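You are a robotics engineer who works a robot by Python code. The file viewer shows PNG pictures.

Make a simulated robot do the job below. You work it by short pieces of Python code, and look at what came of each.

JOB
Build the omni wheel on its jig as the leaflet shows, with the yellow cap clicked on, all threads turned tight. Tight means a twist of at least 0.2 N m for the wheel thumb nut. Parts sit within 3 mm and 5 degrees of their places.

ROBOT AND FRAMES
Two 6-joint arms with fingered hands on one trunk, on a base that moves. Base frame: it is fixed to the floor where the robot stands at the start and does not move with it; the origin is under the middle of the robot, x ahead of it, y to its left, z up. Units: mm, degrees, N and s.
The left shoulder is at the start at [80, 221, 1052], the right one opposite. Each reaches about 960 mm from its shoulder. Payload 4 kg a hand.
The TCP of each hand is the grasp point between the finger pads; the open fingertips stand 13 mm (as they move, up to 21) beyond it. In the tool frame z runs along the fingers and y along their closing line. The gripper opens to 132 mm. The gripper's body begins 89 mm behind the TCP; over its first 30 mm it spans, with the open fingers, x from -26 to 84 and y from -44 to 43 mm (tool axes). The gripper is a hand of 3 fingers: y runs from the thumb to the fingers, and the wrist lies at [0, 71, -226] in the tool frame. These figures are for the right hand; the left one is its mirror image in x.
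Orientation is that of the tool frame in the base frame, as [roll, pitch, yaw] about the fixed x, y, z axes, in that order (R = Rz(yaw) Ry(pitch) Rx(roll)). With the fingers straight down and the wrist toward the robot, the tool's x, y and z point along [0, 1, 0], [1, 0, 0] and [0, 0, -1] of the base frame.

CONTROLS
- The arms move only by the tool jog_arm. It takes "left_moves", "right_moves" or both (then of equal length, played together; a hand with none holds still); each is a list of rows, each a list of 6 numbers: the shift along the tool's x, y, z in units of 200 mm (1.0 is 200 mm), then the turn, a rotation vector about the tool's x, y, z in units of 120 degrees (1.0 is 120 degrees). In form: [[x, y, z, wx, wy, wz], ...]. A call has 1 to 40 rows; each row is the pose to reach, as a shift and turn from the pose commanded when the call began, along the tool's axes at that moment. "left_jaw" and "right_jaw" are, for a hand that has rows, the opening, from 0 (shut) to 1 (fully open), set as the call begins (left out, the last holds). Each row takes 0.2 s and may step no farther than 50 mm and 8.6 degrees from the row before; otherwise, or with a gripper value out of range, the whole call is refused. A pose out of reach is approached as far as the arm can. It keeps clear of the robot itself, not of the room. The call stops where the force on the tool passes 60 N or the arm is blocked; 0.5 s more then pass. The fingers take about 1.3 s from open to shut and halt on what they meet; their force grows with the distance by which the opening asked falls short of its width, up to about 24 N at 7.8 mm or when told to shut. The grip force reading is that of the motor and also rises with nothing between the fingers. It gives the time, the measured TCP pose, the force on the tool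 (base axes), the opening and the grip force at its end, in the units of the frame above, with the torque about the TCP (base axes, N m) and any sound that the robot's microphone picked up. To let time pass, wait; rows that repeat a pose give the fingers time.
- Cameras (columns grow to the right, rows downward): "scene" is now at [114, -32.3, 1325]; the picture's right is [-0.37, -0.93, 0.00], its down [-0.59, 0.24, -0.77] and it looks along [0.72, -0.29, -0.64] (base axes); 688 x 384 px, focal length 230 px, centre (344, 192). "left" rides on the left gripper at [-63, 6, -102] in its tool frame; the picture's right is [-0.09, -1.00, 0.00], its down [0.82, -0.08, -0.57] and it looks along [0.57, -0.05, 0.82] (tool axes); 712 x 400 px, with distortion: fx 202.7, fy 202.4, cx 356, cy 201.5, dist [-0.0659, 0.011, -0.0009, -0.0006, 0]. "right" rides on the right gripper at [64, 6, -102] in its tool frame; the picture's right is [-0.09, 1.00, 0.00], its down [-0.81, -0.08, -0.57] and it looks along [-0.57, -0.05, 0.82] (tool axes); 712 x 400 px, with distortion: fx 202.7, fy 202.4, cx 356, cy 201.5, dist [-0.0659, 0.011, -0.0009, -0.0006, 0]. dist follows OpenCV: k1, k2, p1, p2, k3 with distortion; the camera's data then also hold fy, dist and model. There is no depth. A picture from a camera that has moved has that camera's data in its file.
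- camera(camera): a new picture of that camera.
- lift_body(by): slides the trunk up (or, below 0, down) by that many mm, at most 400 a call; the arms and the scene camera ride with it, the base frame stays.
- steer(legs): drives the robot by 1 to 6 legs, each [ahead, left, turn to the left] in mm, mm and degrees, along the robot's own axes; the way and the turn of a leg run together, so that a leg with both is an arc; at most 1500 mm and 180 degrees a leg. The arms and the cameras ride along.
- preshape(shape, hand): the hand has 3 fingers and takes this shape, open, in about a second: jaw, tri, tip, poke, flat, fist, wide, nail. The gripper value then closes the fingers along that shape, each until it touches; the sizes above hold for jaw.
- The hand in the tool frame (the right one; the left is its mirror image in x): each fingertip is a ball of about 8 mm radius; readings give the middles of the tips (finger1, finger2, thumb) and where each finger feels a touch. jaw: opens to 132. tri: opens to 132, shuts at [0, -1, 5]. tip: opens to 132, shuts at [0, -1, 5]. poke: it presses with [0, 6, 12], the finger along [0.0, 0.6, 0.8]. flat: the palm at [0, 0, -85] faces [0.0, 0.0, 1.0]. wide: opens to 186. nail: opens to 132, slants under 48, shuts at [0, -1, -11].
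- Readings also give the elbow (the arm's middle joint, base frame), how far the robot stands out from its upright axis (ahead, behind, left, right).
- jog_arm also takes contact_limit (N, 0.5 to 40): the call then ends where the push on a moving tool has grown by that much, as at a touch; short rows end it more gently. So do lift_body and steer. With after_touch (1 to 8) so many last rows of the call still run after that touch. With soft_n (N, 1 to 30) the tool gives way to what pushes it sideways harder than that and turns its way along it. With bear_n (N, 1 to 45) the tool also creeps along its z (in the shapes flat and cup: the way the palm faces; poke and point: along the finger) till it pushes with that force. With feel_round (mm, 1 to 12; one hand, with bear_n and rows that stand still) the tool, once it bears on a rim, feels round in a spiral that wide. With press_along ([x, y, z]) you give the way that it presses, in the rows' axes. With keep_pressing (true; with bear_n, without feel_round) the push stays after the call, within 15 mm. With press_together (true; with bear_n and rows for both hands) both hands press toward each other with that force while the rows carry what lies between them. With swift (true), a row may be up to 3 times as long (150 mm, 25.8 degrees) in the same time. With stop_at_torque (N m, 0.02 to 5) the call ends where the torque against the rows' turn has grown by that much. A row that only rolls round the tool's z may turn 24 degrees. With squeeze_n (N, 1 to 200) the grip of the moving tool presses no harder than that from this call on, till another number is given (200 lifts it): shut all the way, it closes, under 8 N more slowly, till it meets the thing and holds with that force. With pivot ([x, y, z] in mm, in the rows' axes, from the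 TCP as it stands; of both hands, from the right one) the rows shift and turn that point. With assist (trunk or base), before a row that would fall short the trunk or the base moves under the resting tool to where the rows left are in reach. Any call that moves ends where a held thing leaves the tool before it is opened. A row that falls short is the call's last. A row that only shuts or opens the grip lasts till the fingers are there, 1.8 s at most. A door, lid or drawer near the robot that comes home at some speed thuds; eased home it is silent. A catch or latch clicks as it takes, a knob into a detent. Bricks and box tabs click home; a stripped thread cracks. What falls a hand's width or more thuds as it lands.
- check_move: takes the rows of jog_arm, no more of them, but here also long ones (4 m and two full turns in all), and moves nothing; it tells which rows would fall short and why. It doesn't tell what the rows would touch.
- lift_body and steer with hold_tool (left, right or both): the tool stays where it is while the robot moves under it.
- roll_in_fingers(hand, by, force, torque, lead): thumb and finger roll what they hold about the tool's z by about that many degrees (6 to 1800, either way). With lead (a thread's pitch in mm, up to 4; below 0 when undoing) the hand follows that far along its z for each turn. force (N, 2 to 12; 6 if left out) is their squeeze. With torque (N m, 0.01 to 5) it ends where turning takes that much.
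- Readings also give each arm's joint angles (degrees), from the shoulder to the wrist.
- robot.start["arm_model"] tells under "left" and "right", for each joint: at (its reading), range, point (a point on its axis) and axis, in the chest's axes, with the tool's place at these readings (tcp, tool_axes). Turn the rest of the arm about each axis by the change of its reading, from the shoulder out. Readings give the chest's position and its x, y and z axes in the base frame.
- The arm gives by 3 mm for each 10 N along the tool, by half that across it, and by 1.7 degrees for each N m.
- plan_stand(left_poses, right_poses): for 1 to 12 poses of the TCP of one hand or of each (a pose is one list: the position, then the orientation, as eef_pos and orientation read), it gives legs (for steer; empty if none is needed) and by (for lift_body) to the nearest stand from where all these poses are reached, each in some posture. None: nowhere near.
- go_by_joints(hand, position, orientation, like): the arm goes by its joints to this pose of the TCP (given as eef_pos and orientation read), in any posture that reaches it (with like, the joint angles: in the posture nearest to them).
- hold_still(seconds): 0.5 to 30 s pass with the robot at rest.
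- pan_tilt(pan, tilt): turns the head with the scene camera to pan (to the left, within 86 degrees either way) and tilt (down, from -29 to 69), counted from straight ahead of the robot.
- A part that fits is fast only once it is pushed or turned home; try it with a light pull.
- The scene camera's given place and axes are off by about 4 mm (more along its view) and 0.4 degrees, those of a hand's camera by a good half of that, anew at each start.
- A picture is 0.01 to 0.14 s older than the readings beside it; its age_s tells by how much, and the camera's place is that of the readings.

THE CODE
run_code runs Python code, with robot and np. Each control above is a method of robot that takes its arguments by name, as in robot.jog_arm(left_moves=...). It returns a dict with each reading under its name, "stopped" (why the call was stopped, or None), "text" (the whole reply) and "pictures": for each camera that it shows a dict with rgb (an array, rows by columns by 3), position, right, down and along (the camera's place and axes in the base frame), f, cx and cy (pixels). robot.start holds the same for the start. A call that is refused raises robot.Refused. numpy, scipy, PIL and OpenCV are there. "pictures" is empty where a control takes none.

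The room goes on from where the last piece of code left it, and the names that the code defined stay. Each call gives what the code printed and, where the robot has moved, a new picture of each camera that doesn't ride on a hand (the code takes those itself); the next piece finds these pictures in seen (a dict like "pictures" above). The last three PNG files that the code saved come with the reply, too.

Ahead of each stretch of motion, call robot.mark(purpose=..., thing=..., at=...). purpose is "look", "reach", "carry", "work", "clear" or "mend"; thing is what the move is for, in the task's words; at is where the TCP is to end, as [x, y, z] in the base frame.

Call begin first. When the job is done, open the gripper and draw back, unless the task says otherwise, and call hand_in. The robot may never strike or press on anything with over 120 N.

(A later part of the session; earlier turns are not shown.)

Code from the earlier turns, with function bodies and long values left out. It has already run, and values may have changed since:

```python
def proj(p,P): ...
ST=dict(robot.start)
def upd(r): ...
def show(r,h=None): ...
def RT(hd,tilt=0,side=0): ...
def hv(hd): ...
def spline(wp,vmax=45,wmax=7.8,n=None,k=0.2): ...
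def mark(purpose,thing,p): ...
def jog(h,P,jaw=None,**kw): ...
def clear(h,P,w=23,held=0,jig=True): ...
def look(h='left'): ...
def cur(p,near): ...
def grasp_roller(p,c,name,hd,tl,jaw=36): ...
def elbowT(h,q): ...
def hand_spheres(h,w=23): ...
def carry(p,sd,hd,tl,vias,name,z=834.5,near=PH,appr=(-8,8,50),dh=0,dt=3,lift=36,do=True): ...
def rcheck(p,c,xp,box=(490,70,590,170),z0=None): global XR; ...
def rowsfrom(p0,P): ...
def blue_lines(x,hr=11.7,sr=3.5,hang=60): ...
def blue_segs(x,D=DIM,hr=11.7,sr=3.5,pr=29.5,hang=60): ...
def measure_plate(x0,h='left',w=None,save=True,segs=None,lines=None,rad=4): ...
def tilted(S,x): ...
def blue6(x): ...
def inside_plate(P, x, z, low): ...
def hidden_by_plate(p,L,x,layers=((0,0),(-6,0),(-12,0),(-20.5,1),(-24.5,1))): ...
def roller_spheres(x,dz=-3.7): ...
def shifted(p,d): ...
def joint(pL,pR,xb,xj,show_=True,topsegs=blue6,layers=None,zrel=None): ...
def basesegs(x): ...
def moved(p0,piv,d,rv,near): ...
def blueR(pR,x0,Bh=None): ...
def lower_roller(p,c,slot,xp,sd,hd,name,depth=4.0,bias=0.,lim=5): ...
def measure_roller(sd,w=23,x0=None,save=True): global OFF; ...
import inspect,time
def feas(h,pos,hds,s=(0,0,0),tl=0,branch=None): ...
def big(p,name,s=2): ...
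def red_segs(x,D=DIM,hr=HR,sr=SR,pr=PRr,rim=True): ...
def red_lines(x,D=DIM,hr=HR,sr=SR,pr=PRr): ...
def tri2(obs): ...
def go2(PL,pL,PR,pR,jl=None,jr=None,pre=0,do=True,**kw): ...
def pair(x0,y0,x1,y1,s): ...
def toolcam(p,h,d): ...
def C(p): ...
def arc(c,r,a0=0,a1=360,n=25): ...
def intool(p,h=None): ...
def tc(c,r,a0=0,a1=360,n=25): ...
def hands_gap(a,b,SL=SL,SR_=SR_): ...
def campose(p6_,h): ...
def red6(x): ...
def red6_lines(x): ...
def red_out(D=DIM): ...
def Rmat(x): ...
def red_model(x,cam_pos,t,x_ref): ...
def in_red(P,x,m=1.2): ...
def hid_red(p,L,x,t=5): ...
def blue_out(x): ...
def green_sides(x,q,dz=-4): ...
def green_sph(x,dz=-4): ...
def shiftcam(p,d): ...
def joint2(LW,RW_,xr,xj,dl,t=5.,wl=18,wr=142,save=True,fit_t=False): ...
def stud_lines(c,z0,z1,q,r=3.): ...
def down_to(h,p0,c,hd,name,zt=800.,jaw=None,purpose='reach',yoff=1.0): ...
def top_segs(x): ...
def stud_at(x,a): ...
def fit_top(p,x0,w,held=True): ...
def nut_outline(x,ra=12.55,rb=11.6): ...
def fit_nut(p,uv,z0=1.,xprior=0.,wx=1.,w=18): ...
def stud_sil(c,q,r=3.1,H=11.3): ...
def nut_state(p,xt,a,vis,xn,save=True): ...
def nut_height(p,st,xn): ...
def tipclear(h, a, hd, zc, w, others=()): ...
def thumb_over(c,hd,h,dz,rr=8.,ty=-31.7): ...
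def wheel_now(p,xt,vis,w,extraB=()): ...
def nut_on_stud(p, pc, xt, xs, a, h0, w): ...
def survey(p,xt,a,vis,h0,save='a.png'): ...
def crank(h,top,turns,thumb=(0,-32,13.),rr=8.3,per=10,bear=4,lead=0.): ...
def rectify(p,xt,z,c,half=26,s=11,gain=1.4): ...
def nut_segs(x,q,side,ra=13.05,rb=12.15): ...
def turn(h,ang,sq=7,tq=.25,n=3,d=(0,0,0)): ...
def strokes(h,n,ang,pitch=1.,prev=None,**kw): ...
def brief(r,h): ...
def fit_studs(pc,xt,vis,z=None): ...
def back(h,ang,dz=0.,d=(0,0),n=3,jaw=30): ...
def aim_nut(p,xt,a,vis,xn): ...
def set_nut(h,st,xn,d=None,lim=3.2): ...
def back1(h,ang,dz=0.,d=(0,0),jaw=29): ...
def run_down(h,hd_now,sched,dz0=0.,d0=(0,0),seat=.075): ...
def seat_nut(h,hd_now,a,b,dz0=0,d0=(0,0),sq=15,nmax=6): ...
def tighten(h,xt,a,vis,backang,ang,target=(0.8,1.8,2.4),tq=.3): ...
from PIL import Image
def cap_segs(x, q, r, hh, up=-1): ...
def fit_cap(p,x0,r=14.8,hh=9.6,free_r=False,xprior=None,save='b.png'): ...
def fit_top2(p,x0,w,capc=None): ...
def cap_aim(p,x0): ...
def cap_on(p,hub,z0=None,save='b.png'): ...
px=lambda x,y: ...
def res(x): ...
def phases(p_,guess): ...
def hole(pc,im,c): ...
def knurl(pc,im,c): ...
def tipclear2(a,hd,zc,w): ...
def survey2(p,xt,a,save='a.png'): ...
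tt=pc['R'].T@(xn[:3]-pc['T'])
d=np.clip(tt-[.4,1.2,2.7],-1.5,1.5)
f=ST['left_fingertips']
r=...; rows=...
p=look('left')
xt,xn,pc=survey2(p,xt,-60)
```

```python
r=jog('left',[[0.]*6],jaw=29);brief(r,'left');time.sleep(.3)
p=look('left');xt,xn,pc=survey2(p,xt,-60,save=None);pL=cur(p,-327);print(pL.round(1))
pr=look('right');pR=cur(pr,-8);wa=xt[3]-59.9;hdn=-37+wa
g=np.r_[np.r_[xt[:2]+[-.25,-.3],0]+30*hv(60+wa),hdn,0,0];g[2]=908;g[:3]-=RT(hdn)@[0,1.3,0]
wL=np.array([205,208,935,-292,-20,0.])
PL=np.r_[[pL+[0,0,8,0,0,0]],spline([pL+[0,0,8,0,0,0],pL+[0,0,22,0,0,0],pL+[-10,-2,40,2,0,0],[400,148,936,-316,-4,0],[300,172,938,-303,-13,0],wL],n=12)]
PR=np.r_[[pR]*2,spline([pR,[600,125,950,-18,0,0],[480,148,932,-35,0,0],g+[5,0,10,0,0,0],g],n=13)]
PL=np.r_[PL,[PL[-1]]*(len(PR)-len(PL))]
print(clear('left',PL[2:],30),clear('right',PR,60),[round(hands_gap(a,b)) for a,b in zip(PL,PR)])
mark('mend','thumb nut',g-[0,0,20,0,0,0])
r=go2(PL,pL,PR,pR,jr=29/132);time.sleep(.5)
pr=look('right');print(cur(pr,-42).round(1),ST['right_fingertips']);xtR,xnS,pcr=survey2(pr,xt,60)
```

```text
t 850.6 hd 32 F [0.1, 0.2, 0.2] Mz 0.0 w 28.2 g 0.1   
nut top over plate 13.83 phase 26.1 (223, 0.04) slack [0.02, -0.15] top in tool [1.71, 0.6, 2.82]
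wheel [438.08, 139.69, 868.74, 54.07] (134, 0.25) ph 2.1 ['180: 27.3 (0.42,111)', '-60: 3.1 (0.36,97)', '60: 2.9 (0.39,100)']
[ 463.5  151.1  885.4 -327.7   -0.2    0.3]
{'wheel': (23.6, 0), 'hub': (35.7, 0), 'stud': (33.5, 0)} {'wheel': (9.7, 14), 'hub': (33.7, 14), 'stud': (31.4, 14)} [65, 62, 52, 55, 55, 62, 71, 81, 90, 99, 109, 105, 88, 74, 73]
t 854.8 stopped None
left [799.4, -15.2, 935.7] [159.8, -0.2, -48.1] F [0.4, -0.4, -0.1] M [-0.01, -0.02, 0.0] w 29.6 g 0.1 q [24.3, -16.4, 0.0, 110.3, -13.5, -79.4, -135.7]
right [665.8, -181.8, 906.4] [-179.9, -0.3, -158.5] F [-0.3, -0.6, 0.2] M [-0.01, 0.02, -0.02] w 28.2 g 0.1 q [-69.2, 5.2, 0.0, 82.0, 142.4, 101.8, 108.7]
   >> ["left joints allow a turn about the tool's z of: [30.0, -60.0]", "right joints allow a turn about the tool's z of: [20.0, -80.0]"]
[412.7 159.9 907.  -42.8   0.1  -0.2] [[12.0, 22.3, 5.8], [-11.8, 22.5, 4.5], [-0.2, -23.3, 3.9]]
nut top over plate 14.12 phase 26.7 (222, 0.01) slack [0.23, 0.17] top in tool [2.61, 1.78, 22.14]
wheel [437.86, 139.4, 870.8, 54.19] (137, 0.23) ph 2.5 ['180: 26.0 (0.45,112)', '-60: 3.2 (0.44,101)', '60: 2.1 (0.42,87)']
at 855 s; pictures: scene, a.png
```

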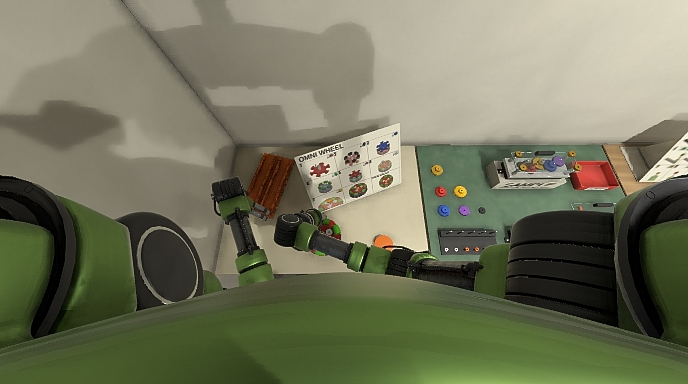

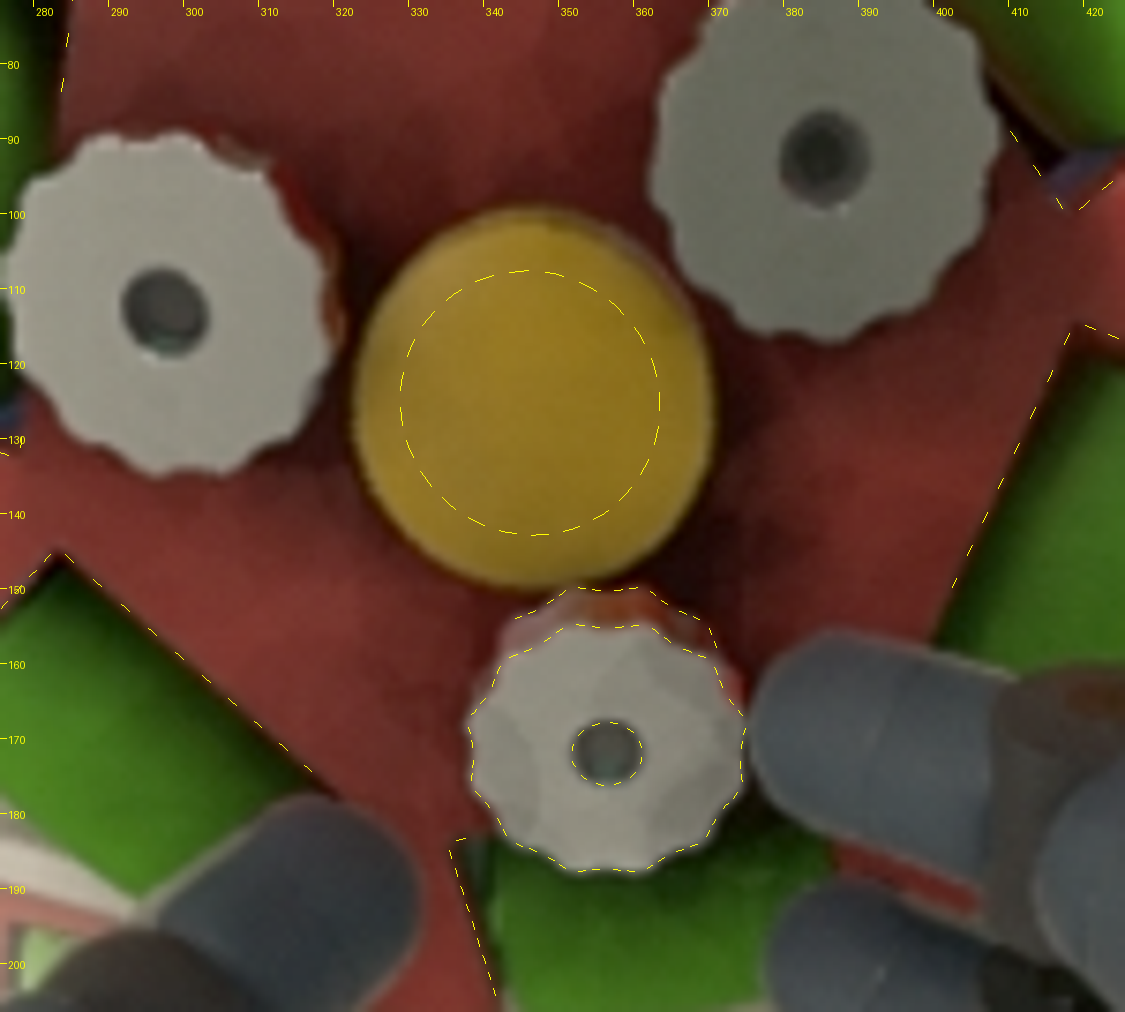

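```python
tt=pcr['R'].T@(xnS[:3]-pcr['T']);d=tt-[0.,1.4,3.3];print(d)
rows=[[d[0]/200*a,d[1]/200*a,z/200,0,0,0] for a,z in((.7,2),(1,6),(1,10),(1,14),(1,d[2]-2),(1,d[2]))]
r=jog('right',rows,contact_limit=3);brief(r,'right');time.sleep(.5)
pr=look('right');xtR,xnS,pcr=survey2(pr,xtR,60,save=None);tt=pcr['R'].T@(xnS[:3]-pcr['T']);d=tt-[0.,1.4,2.8];print(d)
print(robot.check_move(right_moves=[[0,0,0,0,0,a/120] for a in(5,10,15,20,25)])['text'].split('\n')[0])
if not r['stopped'] and np.abs(d).max()<2.2:
    mark('work','thumb nut',pcr['T'])
    r=jog('right',[list(d/200)+[0,0,0]]*3,jaw=0,squeeze_n=18);brief(r,'right');print(ST['right_fingertips'],r.get('right_touch'))
    f=ST['right_fingertips']
    if abs(f[0][1]-f[1][1])<3:
        rows=[[x/200,0,0,0,0,a/120] for x,a in((-.2,3),(-.5,7),(-.8,11),(-1.0,14))]
        r=jog('right',rows,jaw=0,squeeze_n=24,stop_at_torque=.33);brief(r,'right');print(ST['right_fingertips'],r.get('right_touch'),ST['right_wrist_torque'])
    time.sleep(.3);pr=look('right');xtR,xnS,pcr=survey2(pr,xtR,60)
```

```text
[ 2.6  0.4 18.8]
t 856.4 hd -43 F [-0.1, -0.3, 0.7] Mz 0.01 w 28.2 g 0.1   
nut top over plate 14.04 phase 26.7 (225, 0.02) slack [0.21, 0.13] top in tool [-0.84, 1.87, 3.07]
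wheel [438.94, 140.55, 871.59, 54.23] (131, 0.15) ph 2.5 ['180: 25.9 (0.47,108)', '-60: 2.9 (0.45,100)', '60: 2.6 (0.44,97)']
[-0.8  0.5  0.3]
every row is in reach
t 858.0 hd -43 F [1.4, 1.0, 0.4] Mz -0.02 w 19.4 g 12.5   
[[12.7, 16.9, 5.3], [-11.7, 16.3, 4.3], [0.5, -17.1, 3.4]] [[7.9, 11.9, 5.2], [-7.9, 12.2, 4.6], [-1.2, -10.2, 2.4]]
t 859.1 hd -56 F [3.5, 1.4, 0.1] Mz 0.27 w 19.4 g 24.4   
[[12.2, 16.1, 5.3], [-12.2, 15.5, 5.3], [0.5, -17.1, 3.4]] [[8.9, 12.3, 5.4], [-7.8, 11.0, 5.5], [1.2, -10.9, 3.2]] [0.05, 0.07, 0.27]
nut top over plate 14.23 phase 24.3 (207, 0.0) slack [0.32, 0.18] top in tool [0.44, 1.84, 2.5]
wheel [436.93, 140.38, 870.63, 54.19] (132, 0.22) ph 0.1 ['180: 26.4 (0.44,123)', '-60: 2.8 (0.43,99)', '60: 29.5 (0.39,65)']
at 859 s; pictures: scene, a.png
```

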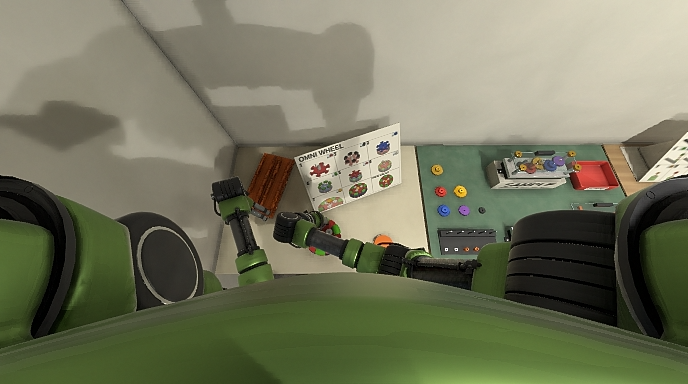

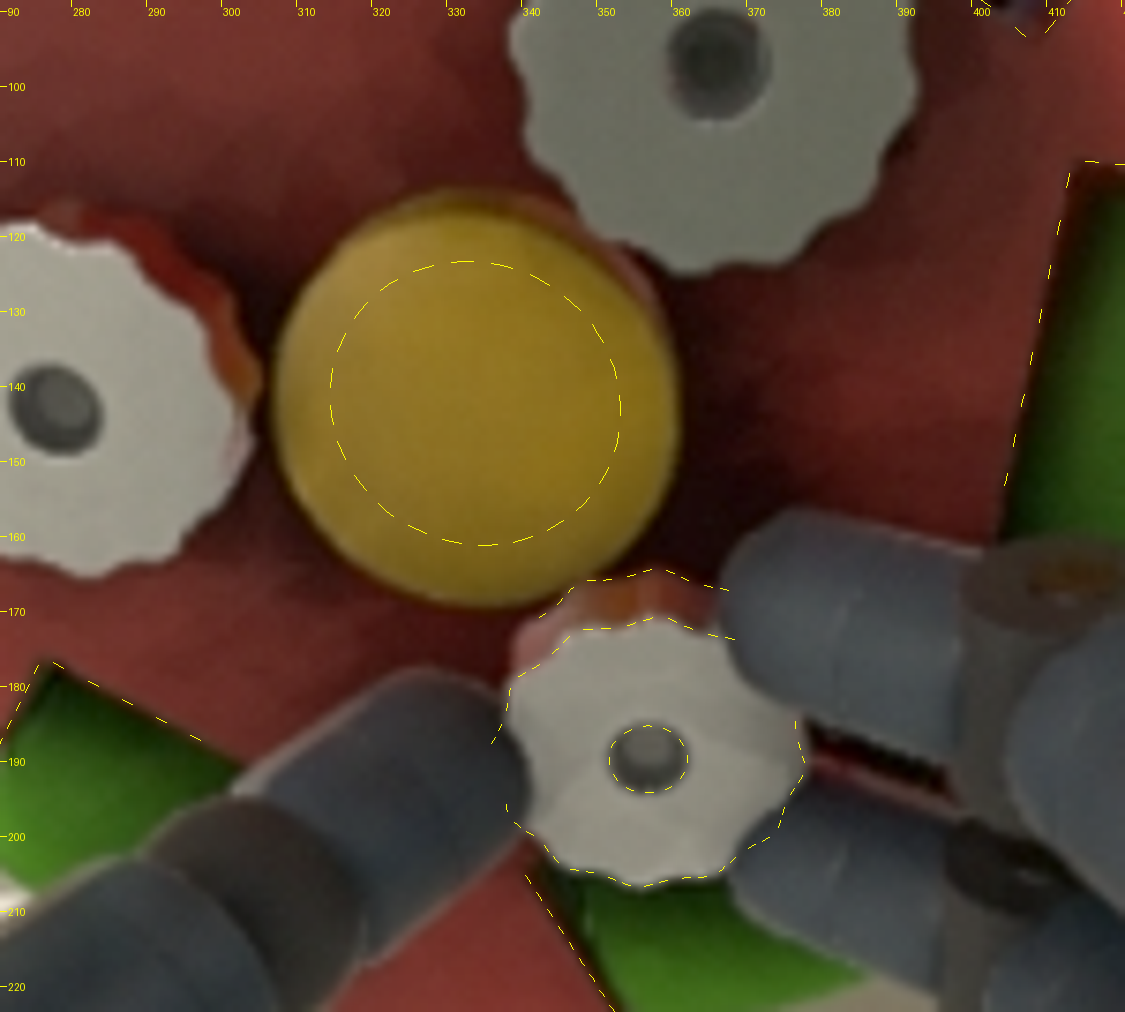

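```python
pv=pcr['R'].T@(np.r_[xtR[:2],pcr['T'][2]]-pcr['T']);print(pv)
mark('work','omni wheel',np.r_[xtR[:2],886]+30*hv(59.3))
rows=[[0.]*6]+[[0,0,-.4/200,0,0,-a/120] for a in(2.5,5.5,8,10)]
r=jog('right',rows,jaw=0,squeeze_n=10,pivot=[float(pv[0]),float(pv[1]),0.]);brief(r,'right');time.sleep(.4)
pr=look('right');xtR,xnS,pcr=survey2(pr,xtR+[0,0,0,4],60)
```

```text
[28.4 -8.7  0.3]
t 860.5 hd -47 F [3.1, -3.3, -0.3] Mz 0.03 w 19.5 g 9.8   
nut top over plate 14.03 phase 27.4 (212, 0.0) slack [0.27, 0.19] top in tool [0.48, 0.27, 3.13]
wheel [438.72, 141.3, 871.73, 57.18] (134, 0.24) ph 0.2 ['180: 25.6 (0.44,112)', '-60: 3.2 (0.44,99)', '60: 0.2 (0.41,72)']
at 861 s; pictures: scene, a.png
```

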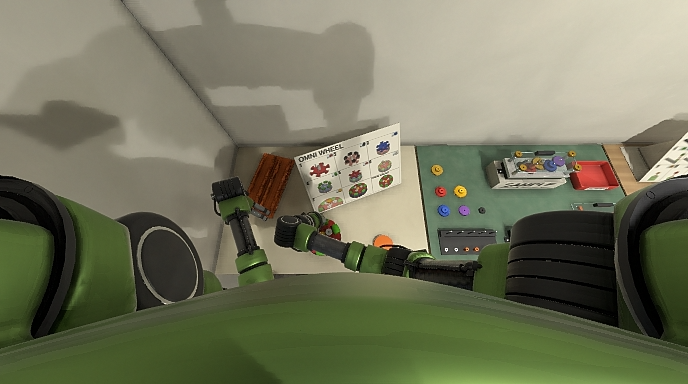

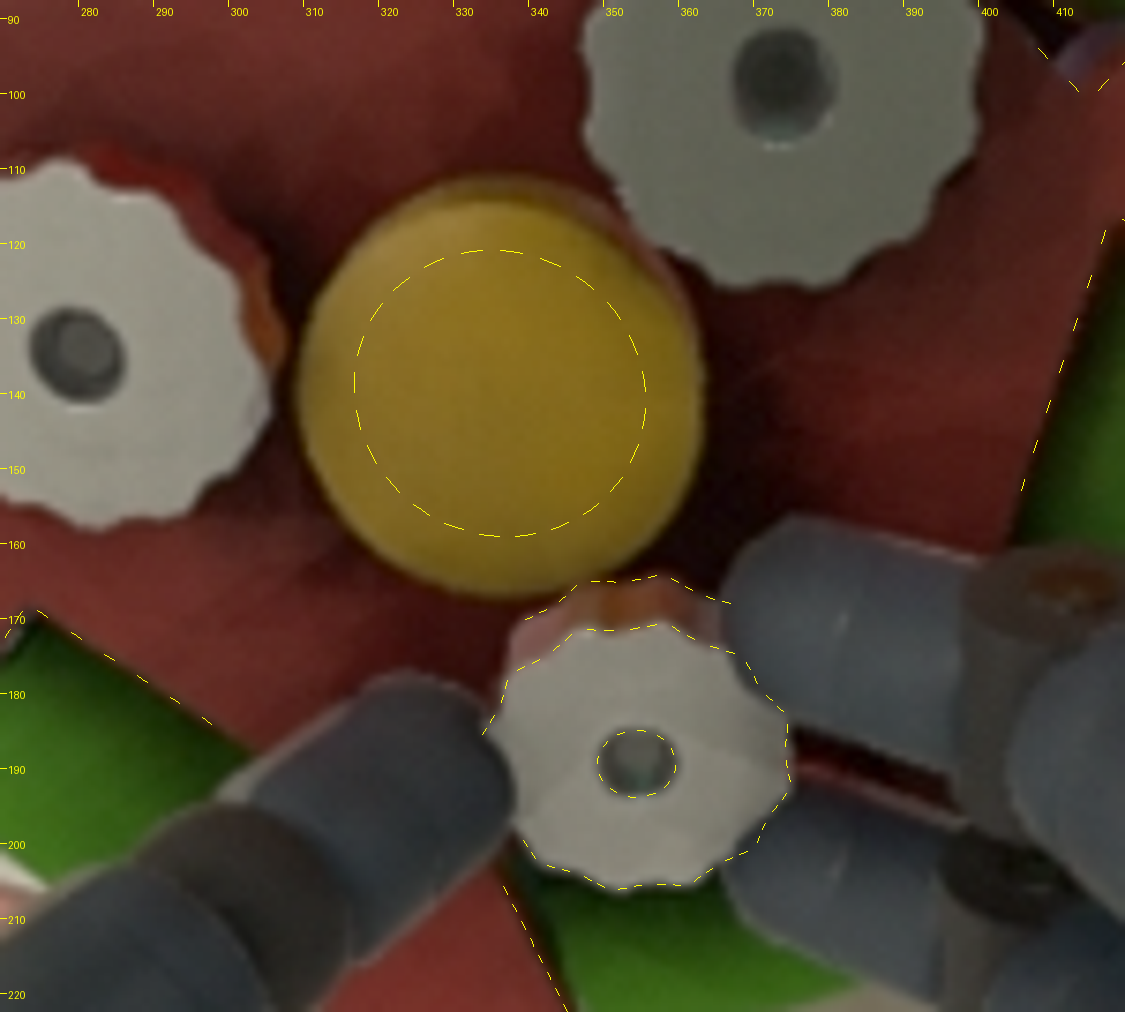

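```python
pv=pcr['R'].T@(np.r_[xtR[:2],pcr['T'][2]]-pcr['T'])
r=jog('right',[[0,0,0,0,0,-a/120] for a in(1.2,2.5)],pivot=[float(pv[0]),float(pv[1]),0.]);brief(r,'right')
wR=np.array([620,105,955,-8,0,0.]);mark('clear','omni wheel',wR)
r=jog('right',[[0.]*6],jaw=29);brief(r,'right');time.sleep(.4)
pr=look('right');xtR,xnS,pcr=survey2(pr,xtR+[0,0,0,2],60);RC8=pr
hub=pcr['R'].T@(xtR[:3]+[-.2,-.25,7.3]-pcr['T']);print(hub);xcap,zc=cap_on(pr,hub,z0=hub[2]-3)
```

```text
t 861.3 hd -45 F [1.1, -3.6, -0.6] Mz 0.04 w 19.5 g 10.1   
t 863.1 hd -44 F [-0.3, 1.3, -0.4] Mz -0.02 w 29.2 g 0.0   
nut top over plate 14.12 phase 1.2 (221, 0.01) slack [0.26, 0.17] top in tool [0.97, -1.52, 3.3]
wheel [437.58, 139.75, 870.85, 60.38] (128, 0.14) ph 0.8 ['180: 26.2 (0.43,112)', '-60: 3.0 (0.44,98)', '60: 0.6 (0.41,95)']
[29.8 -9.  10.3]
cap [29.9 -8.9  6.5 14.8  9.3] (71, 0.11) top over plate by size 11.0, if centred 10.70 (miss 0.03) off [0.1 0.1]
at 863 s; pictures: scene, a.png, b.png
```

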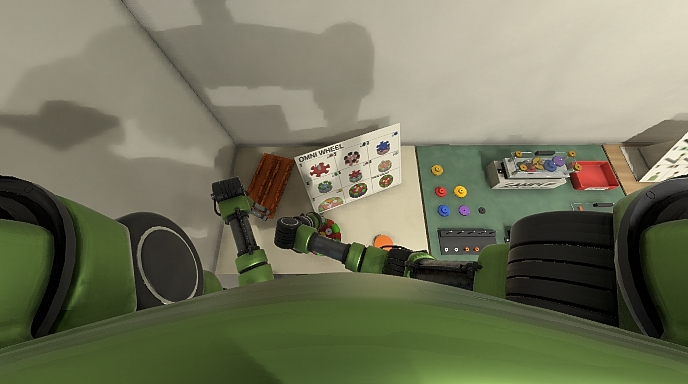

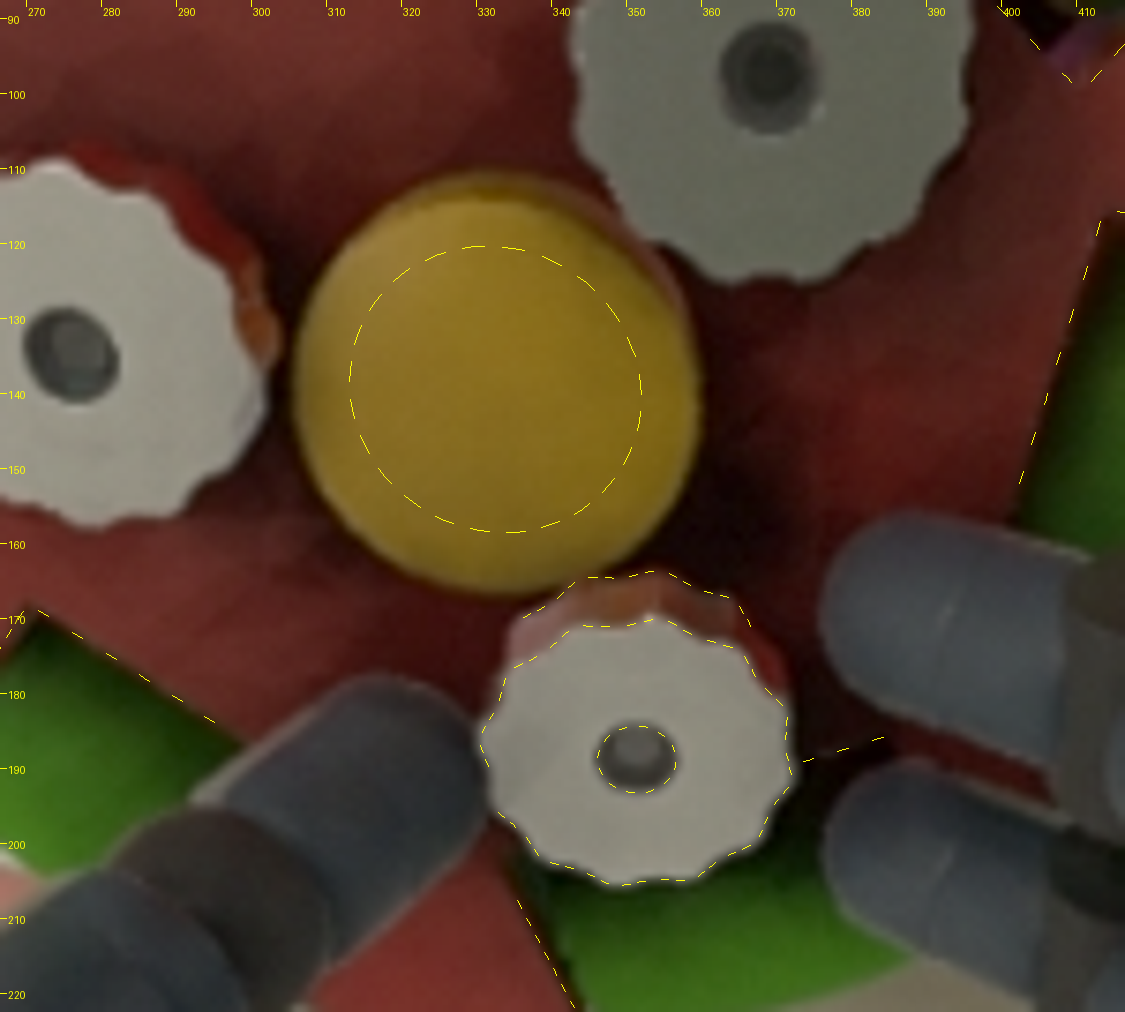

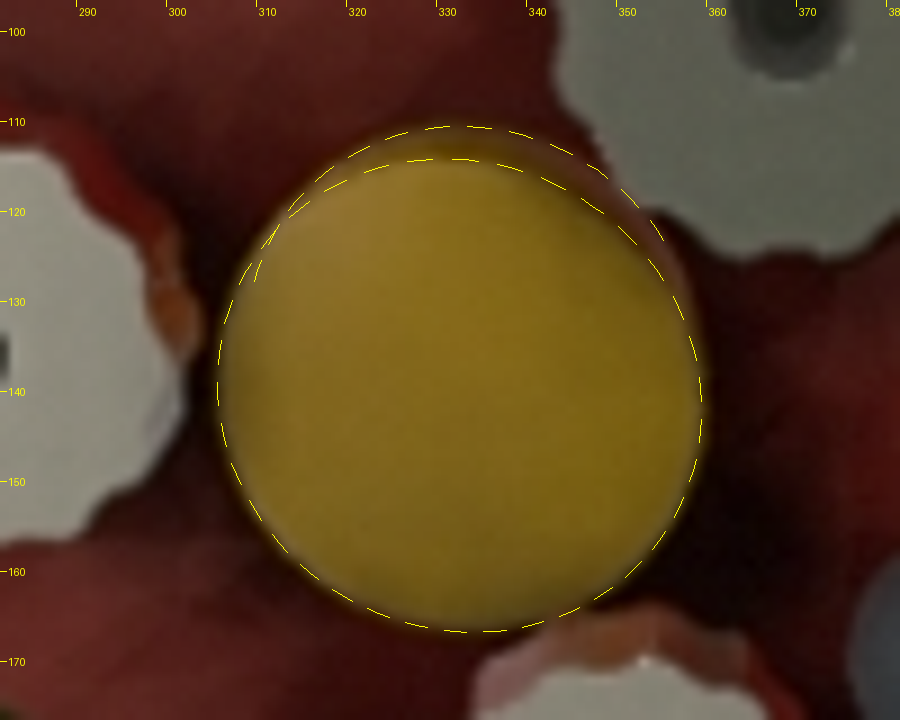

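```python
r=jog('right',[[0,-1/200,-z/200,0,0,0] for z in(6,16,30)]);brief(r,'right')
pr=look('right');p0=cur(pr,-44)
P=spline([p0,[450,145,940,-36,0,0],[540,120,955,-20,0,0],wR]);print(clear('right',P,92))
rr=rowsfrom(p0,P);t=robot.check_move(right_moves=rr)['text'].split('\n')[0];print(t)
if 'every row' in t:
    r=upd(robot.jog_arm(right_moves=rr,left_moves=[[0.]*6]*len(rr),right_jaw=.7,left_jaw=.7));show(r);time.sleep(.5)
pr=look('right');pl=look('left')
pc_=C(pr);m=proj(pc_,xtR[:3])[0];Image.fromarray(pr['rgb']).crop((int(m[0])-80,int(m[1])-75,int(m[0])+80,int(m[1])+55)).resize((1120,910),Image.BICUBIC).save('a.png')
pc_=C(pl);m=proj(pc_,xtR[:3])[0];Image.fromarray(pl['rgb']).crop((int(m[0])-65,int(m[1])-75,int(m[0])+95,int(m[1])+65)).resize((1120,980),Image.BICUBIC).save('b.png')
```

```text
t 864.2 hd -44 F [-0.5, 0.4, -0.3] Mz 0.0 w 29.5 g 0.0   
{'wheel': (26.5, 0), 'hub': (54.3, 0), 'stud': (44.7, 0)}
every row is in reach
t 867.0 stopped None
left [798.3, -15.5, 935.3] [159.8, -0.2, -48.0] F [-0.5, 0.2, 0.3] M [-0.03, 0.02, -0.01] w 93.0 g 0.1 q [24.5, -16.4, 0.0, 110.3, -13.5, -79.3, -135.8]
right [524.9, -344.5, 955.7] [180.0, 0.2, -123.3] F [-0.4, 0.4, 0.9] M [0.0, 0.02, 0.04] w 92.8 g 0.0 q [-61.9, -35.3, 0.0, 123.5, 141.6, 75.5, 75.2]
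   >> ["left joints allow a turn about the tool's z of: [30.0, -60.0]", "right joints allow a turn about the tool's z of: [60.0, -30.0]"]
at 867 s; pictures: scene, a.png, b.png
```

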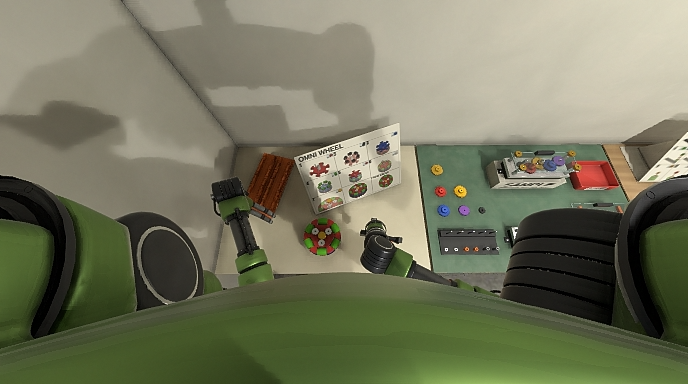

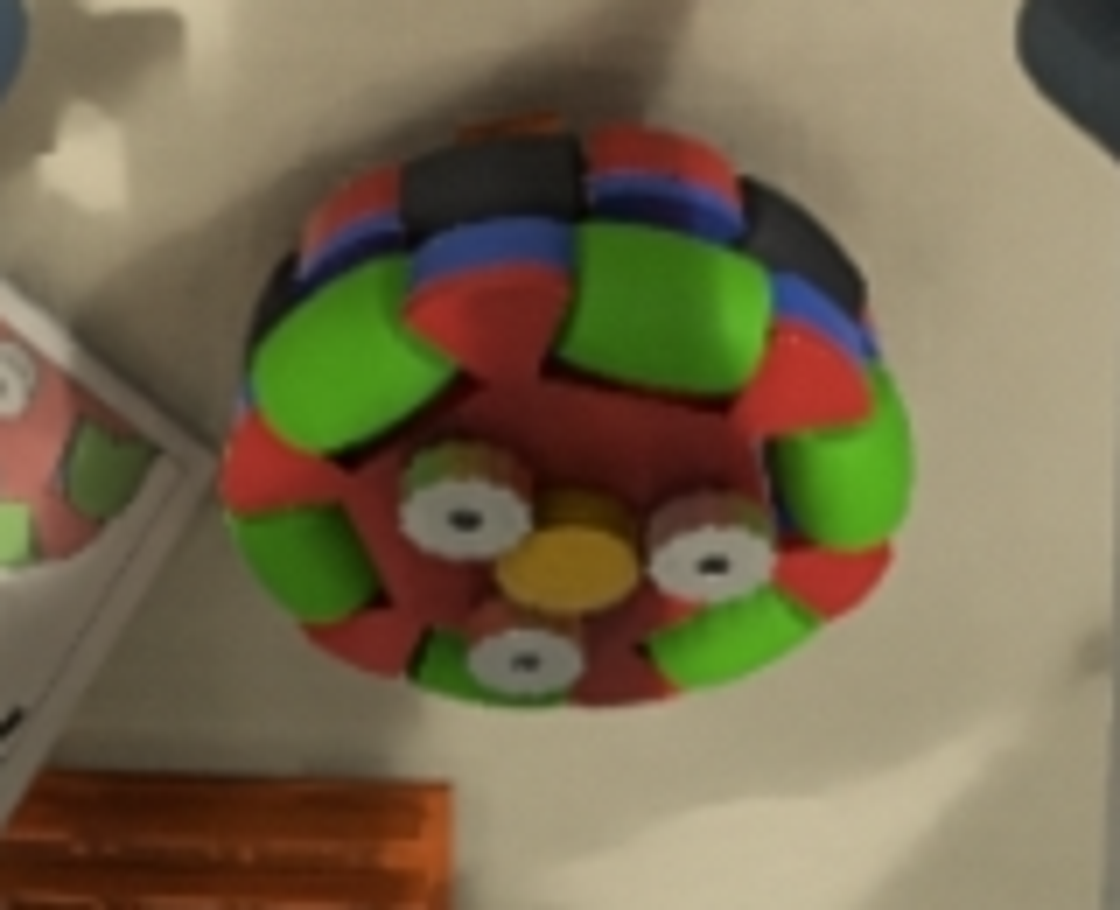

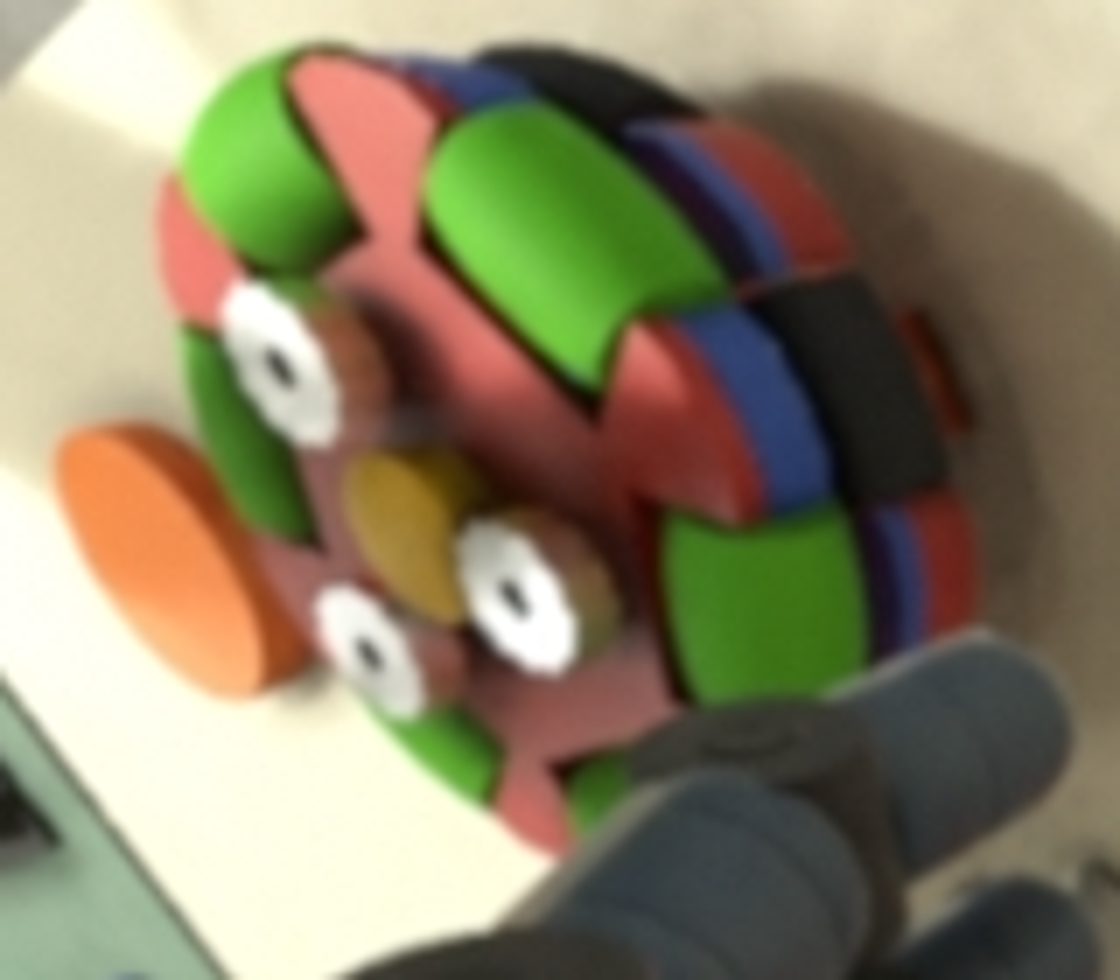

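Request:
hand_in()

```text
Handed in.
```

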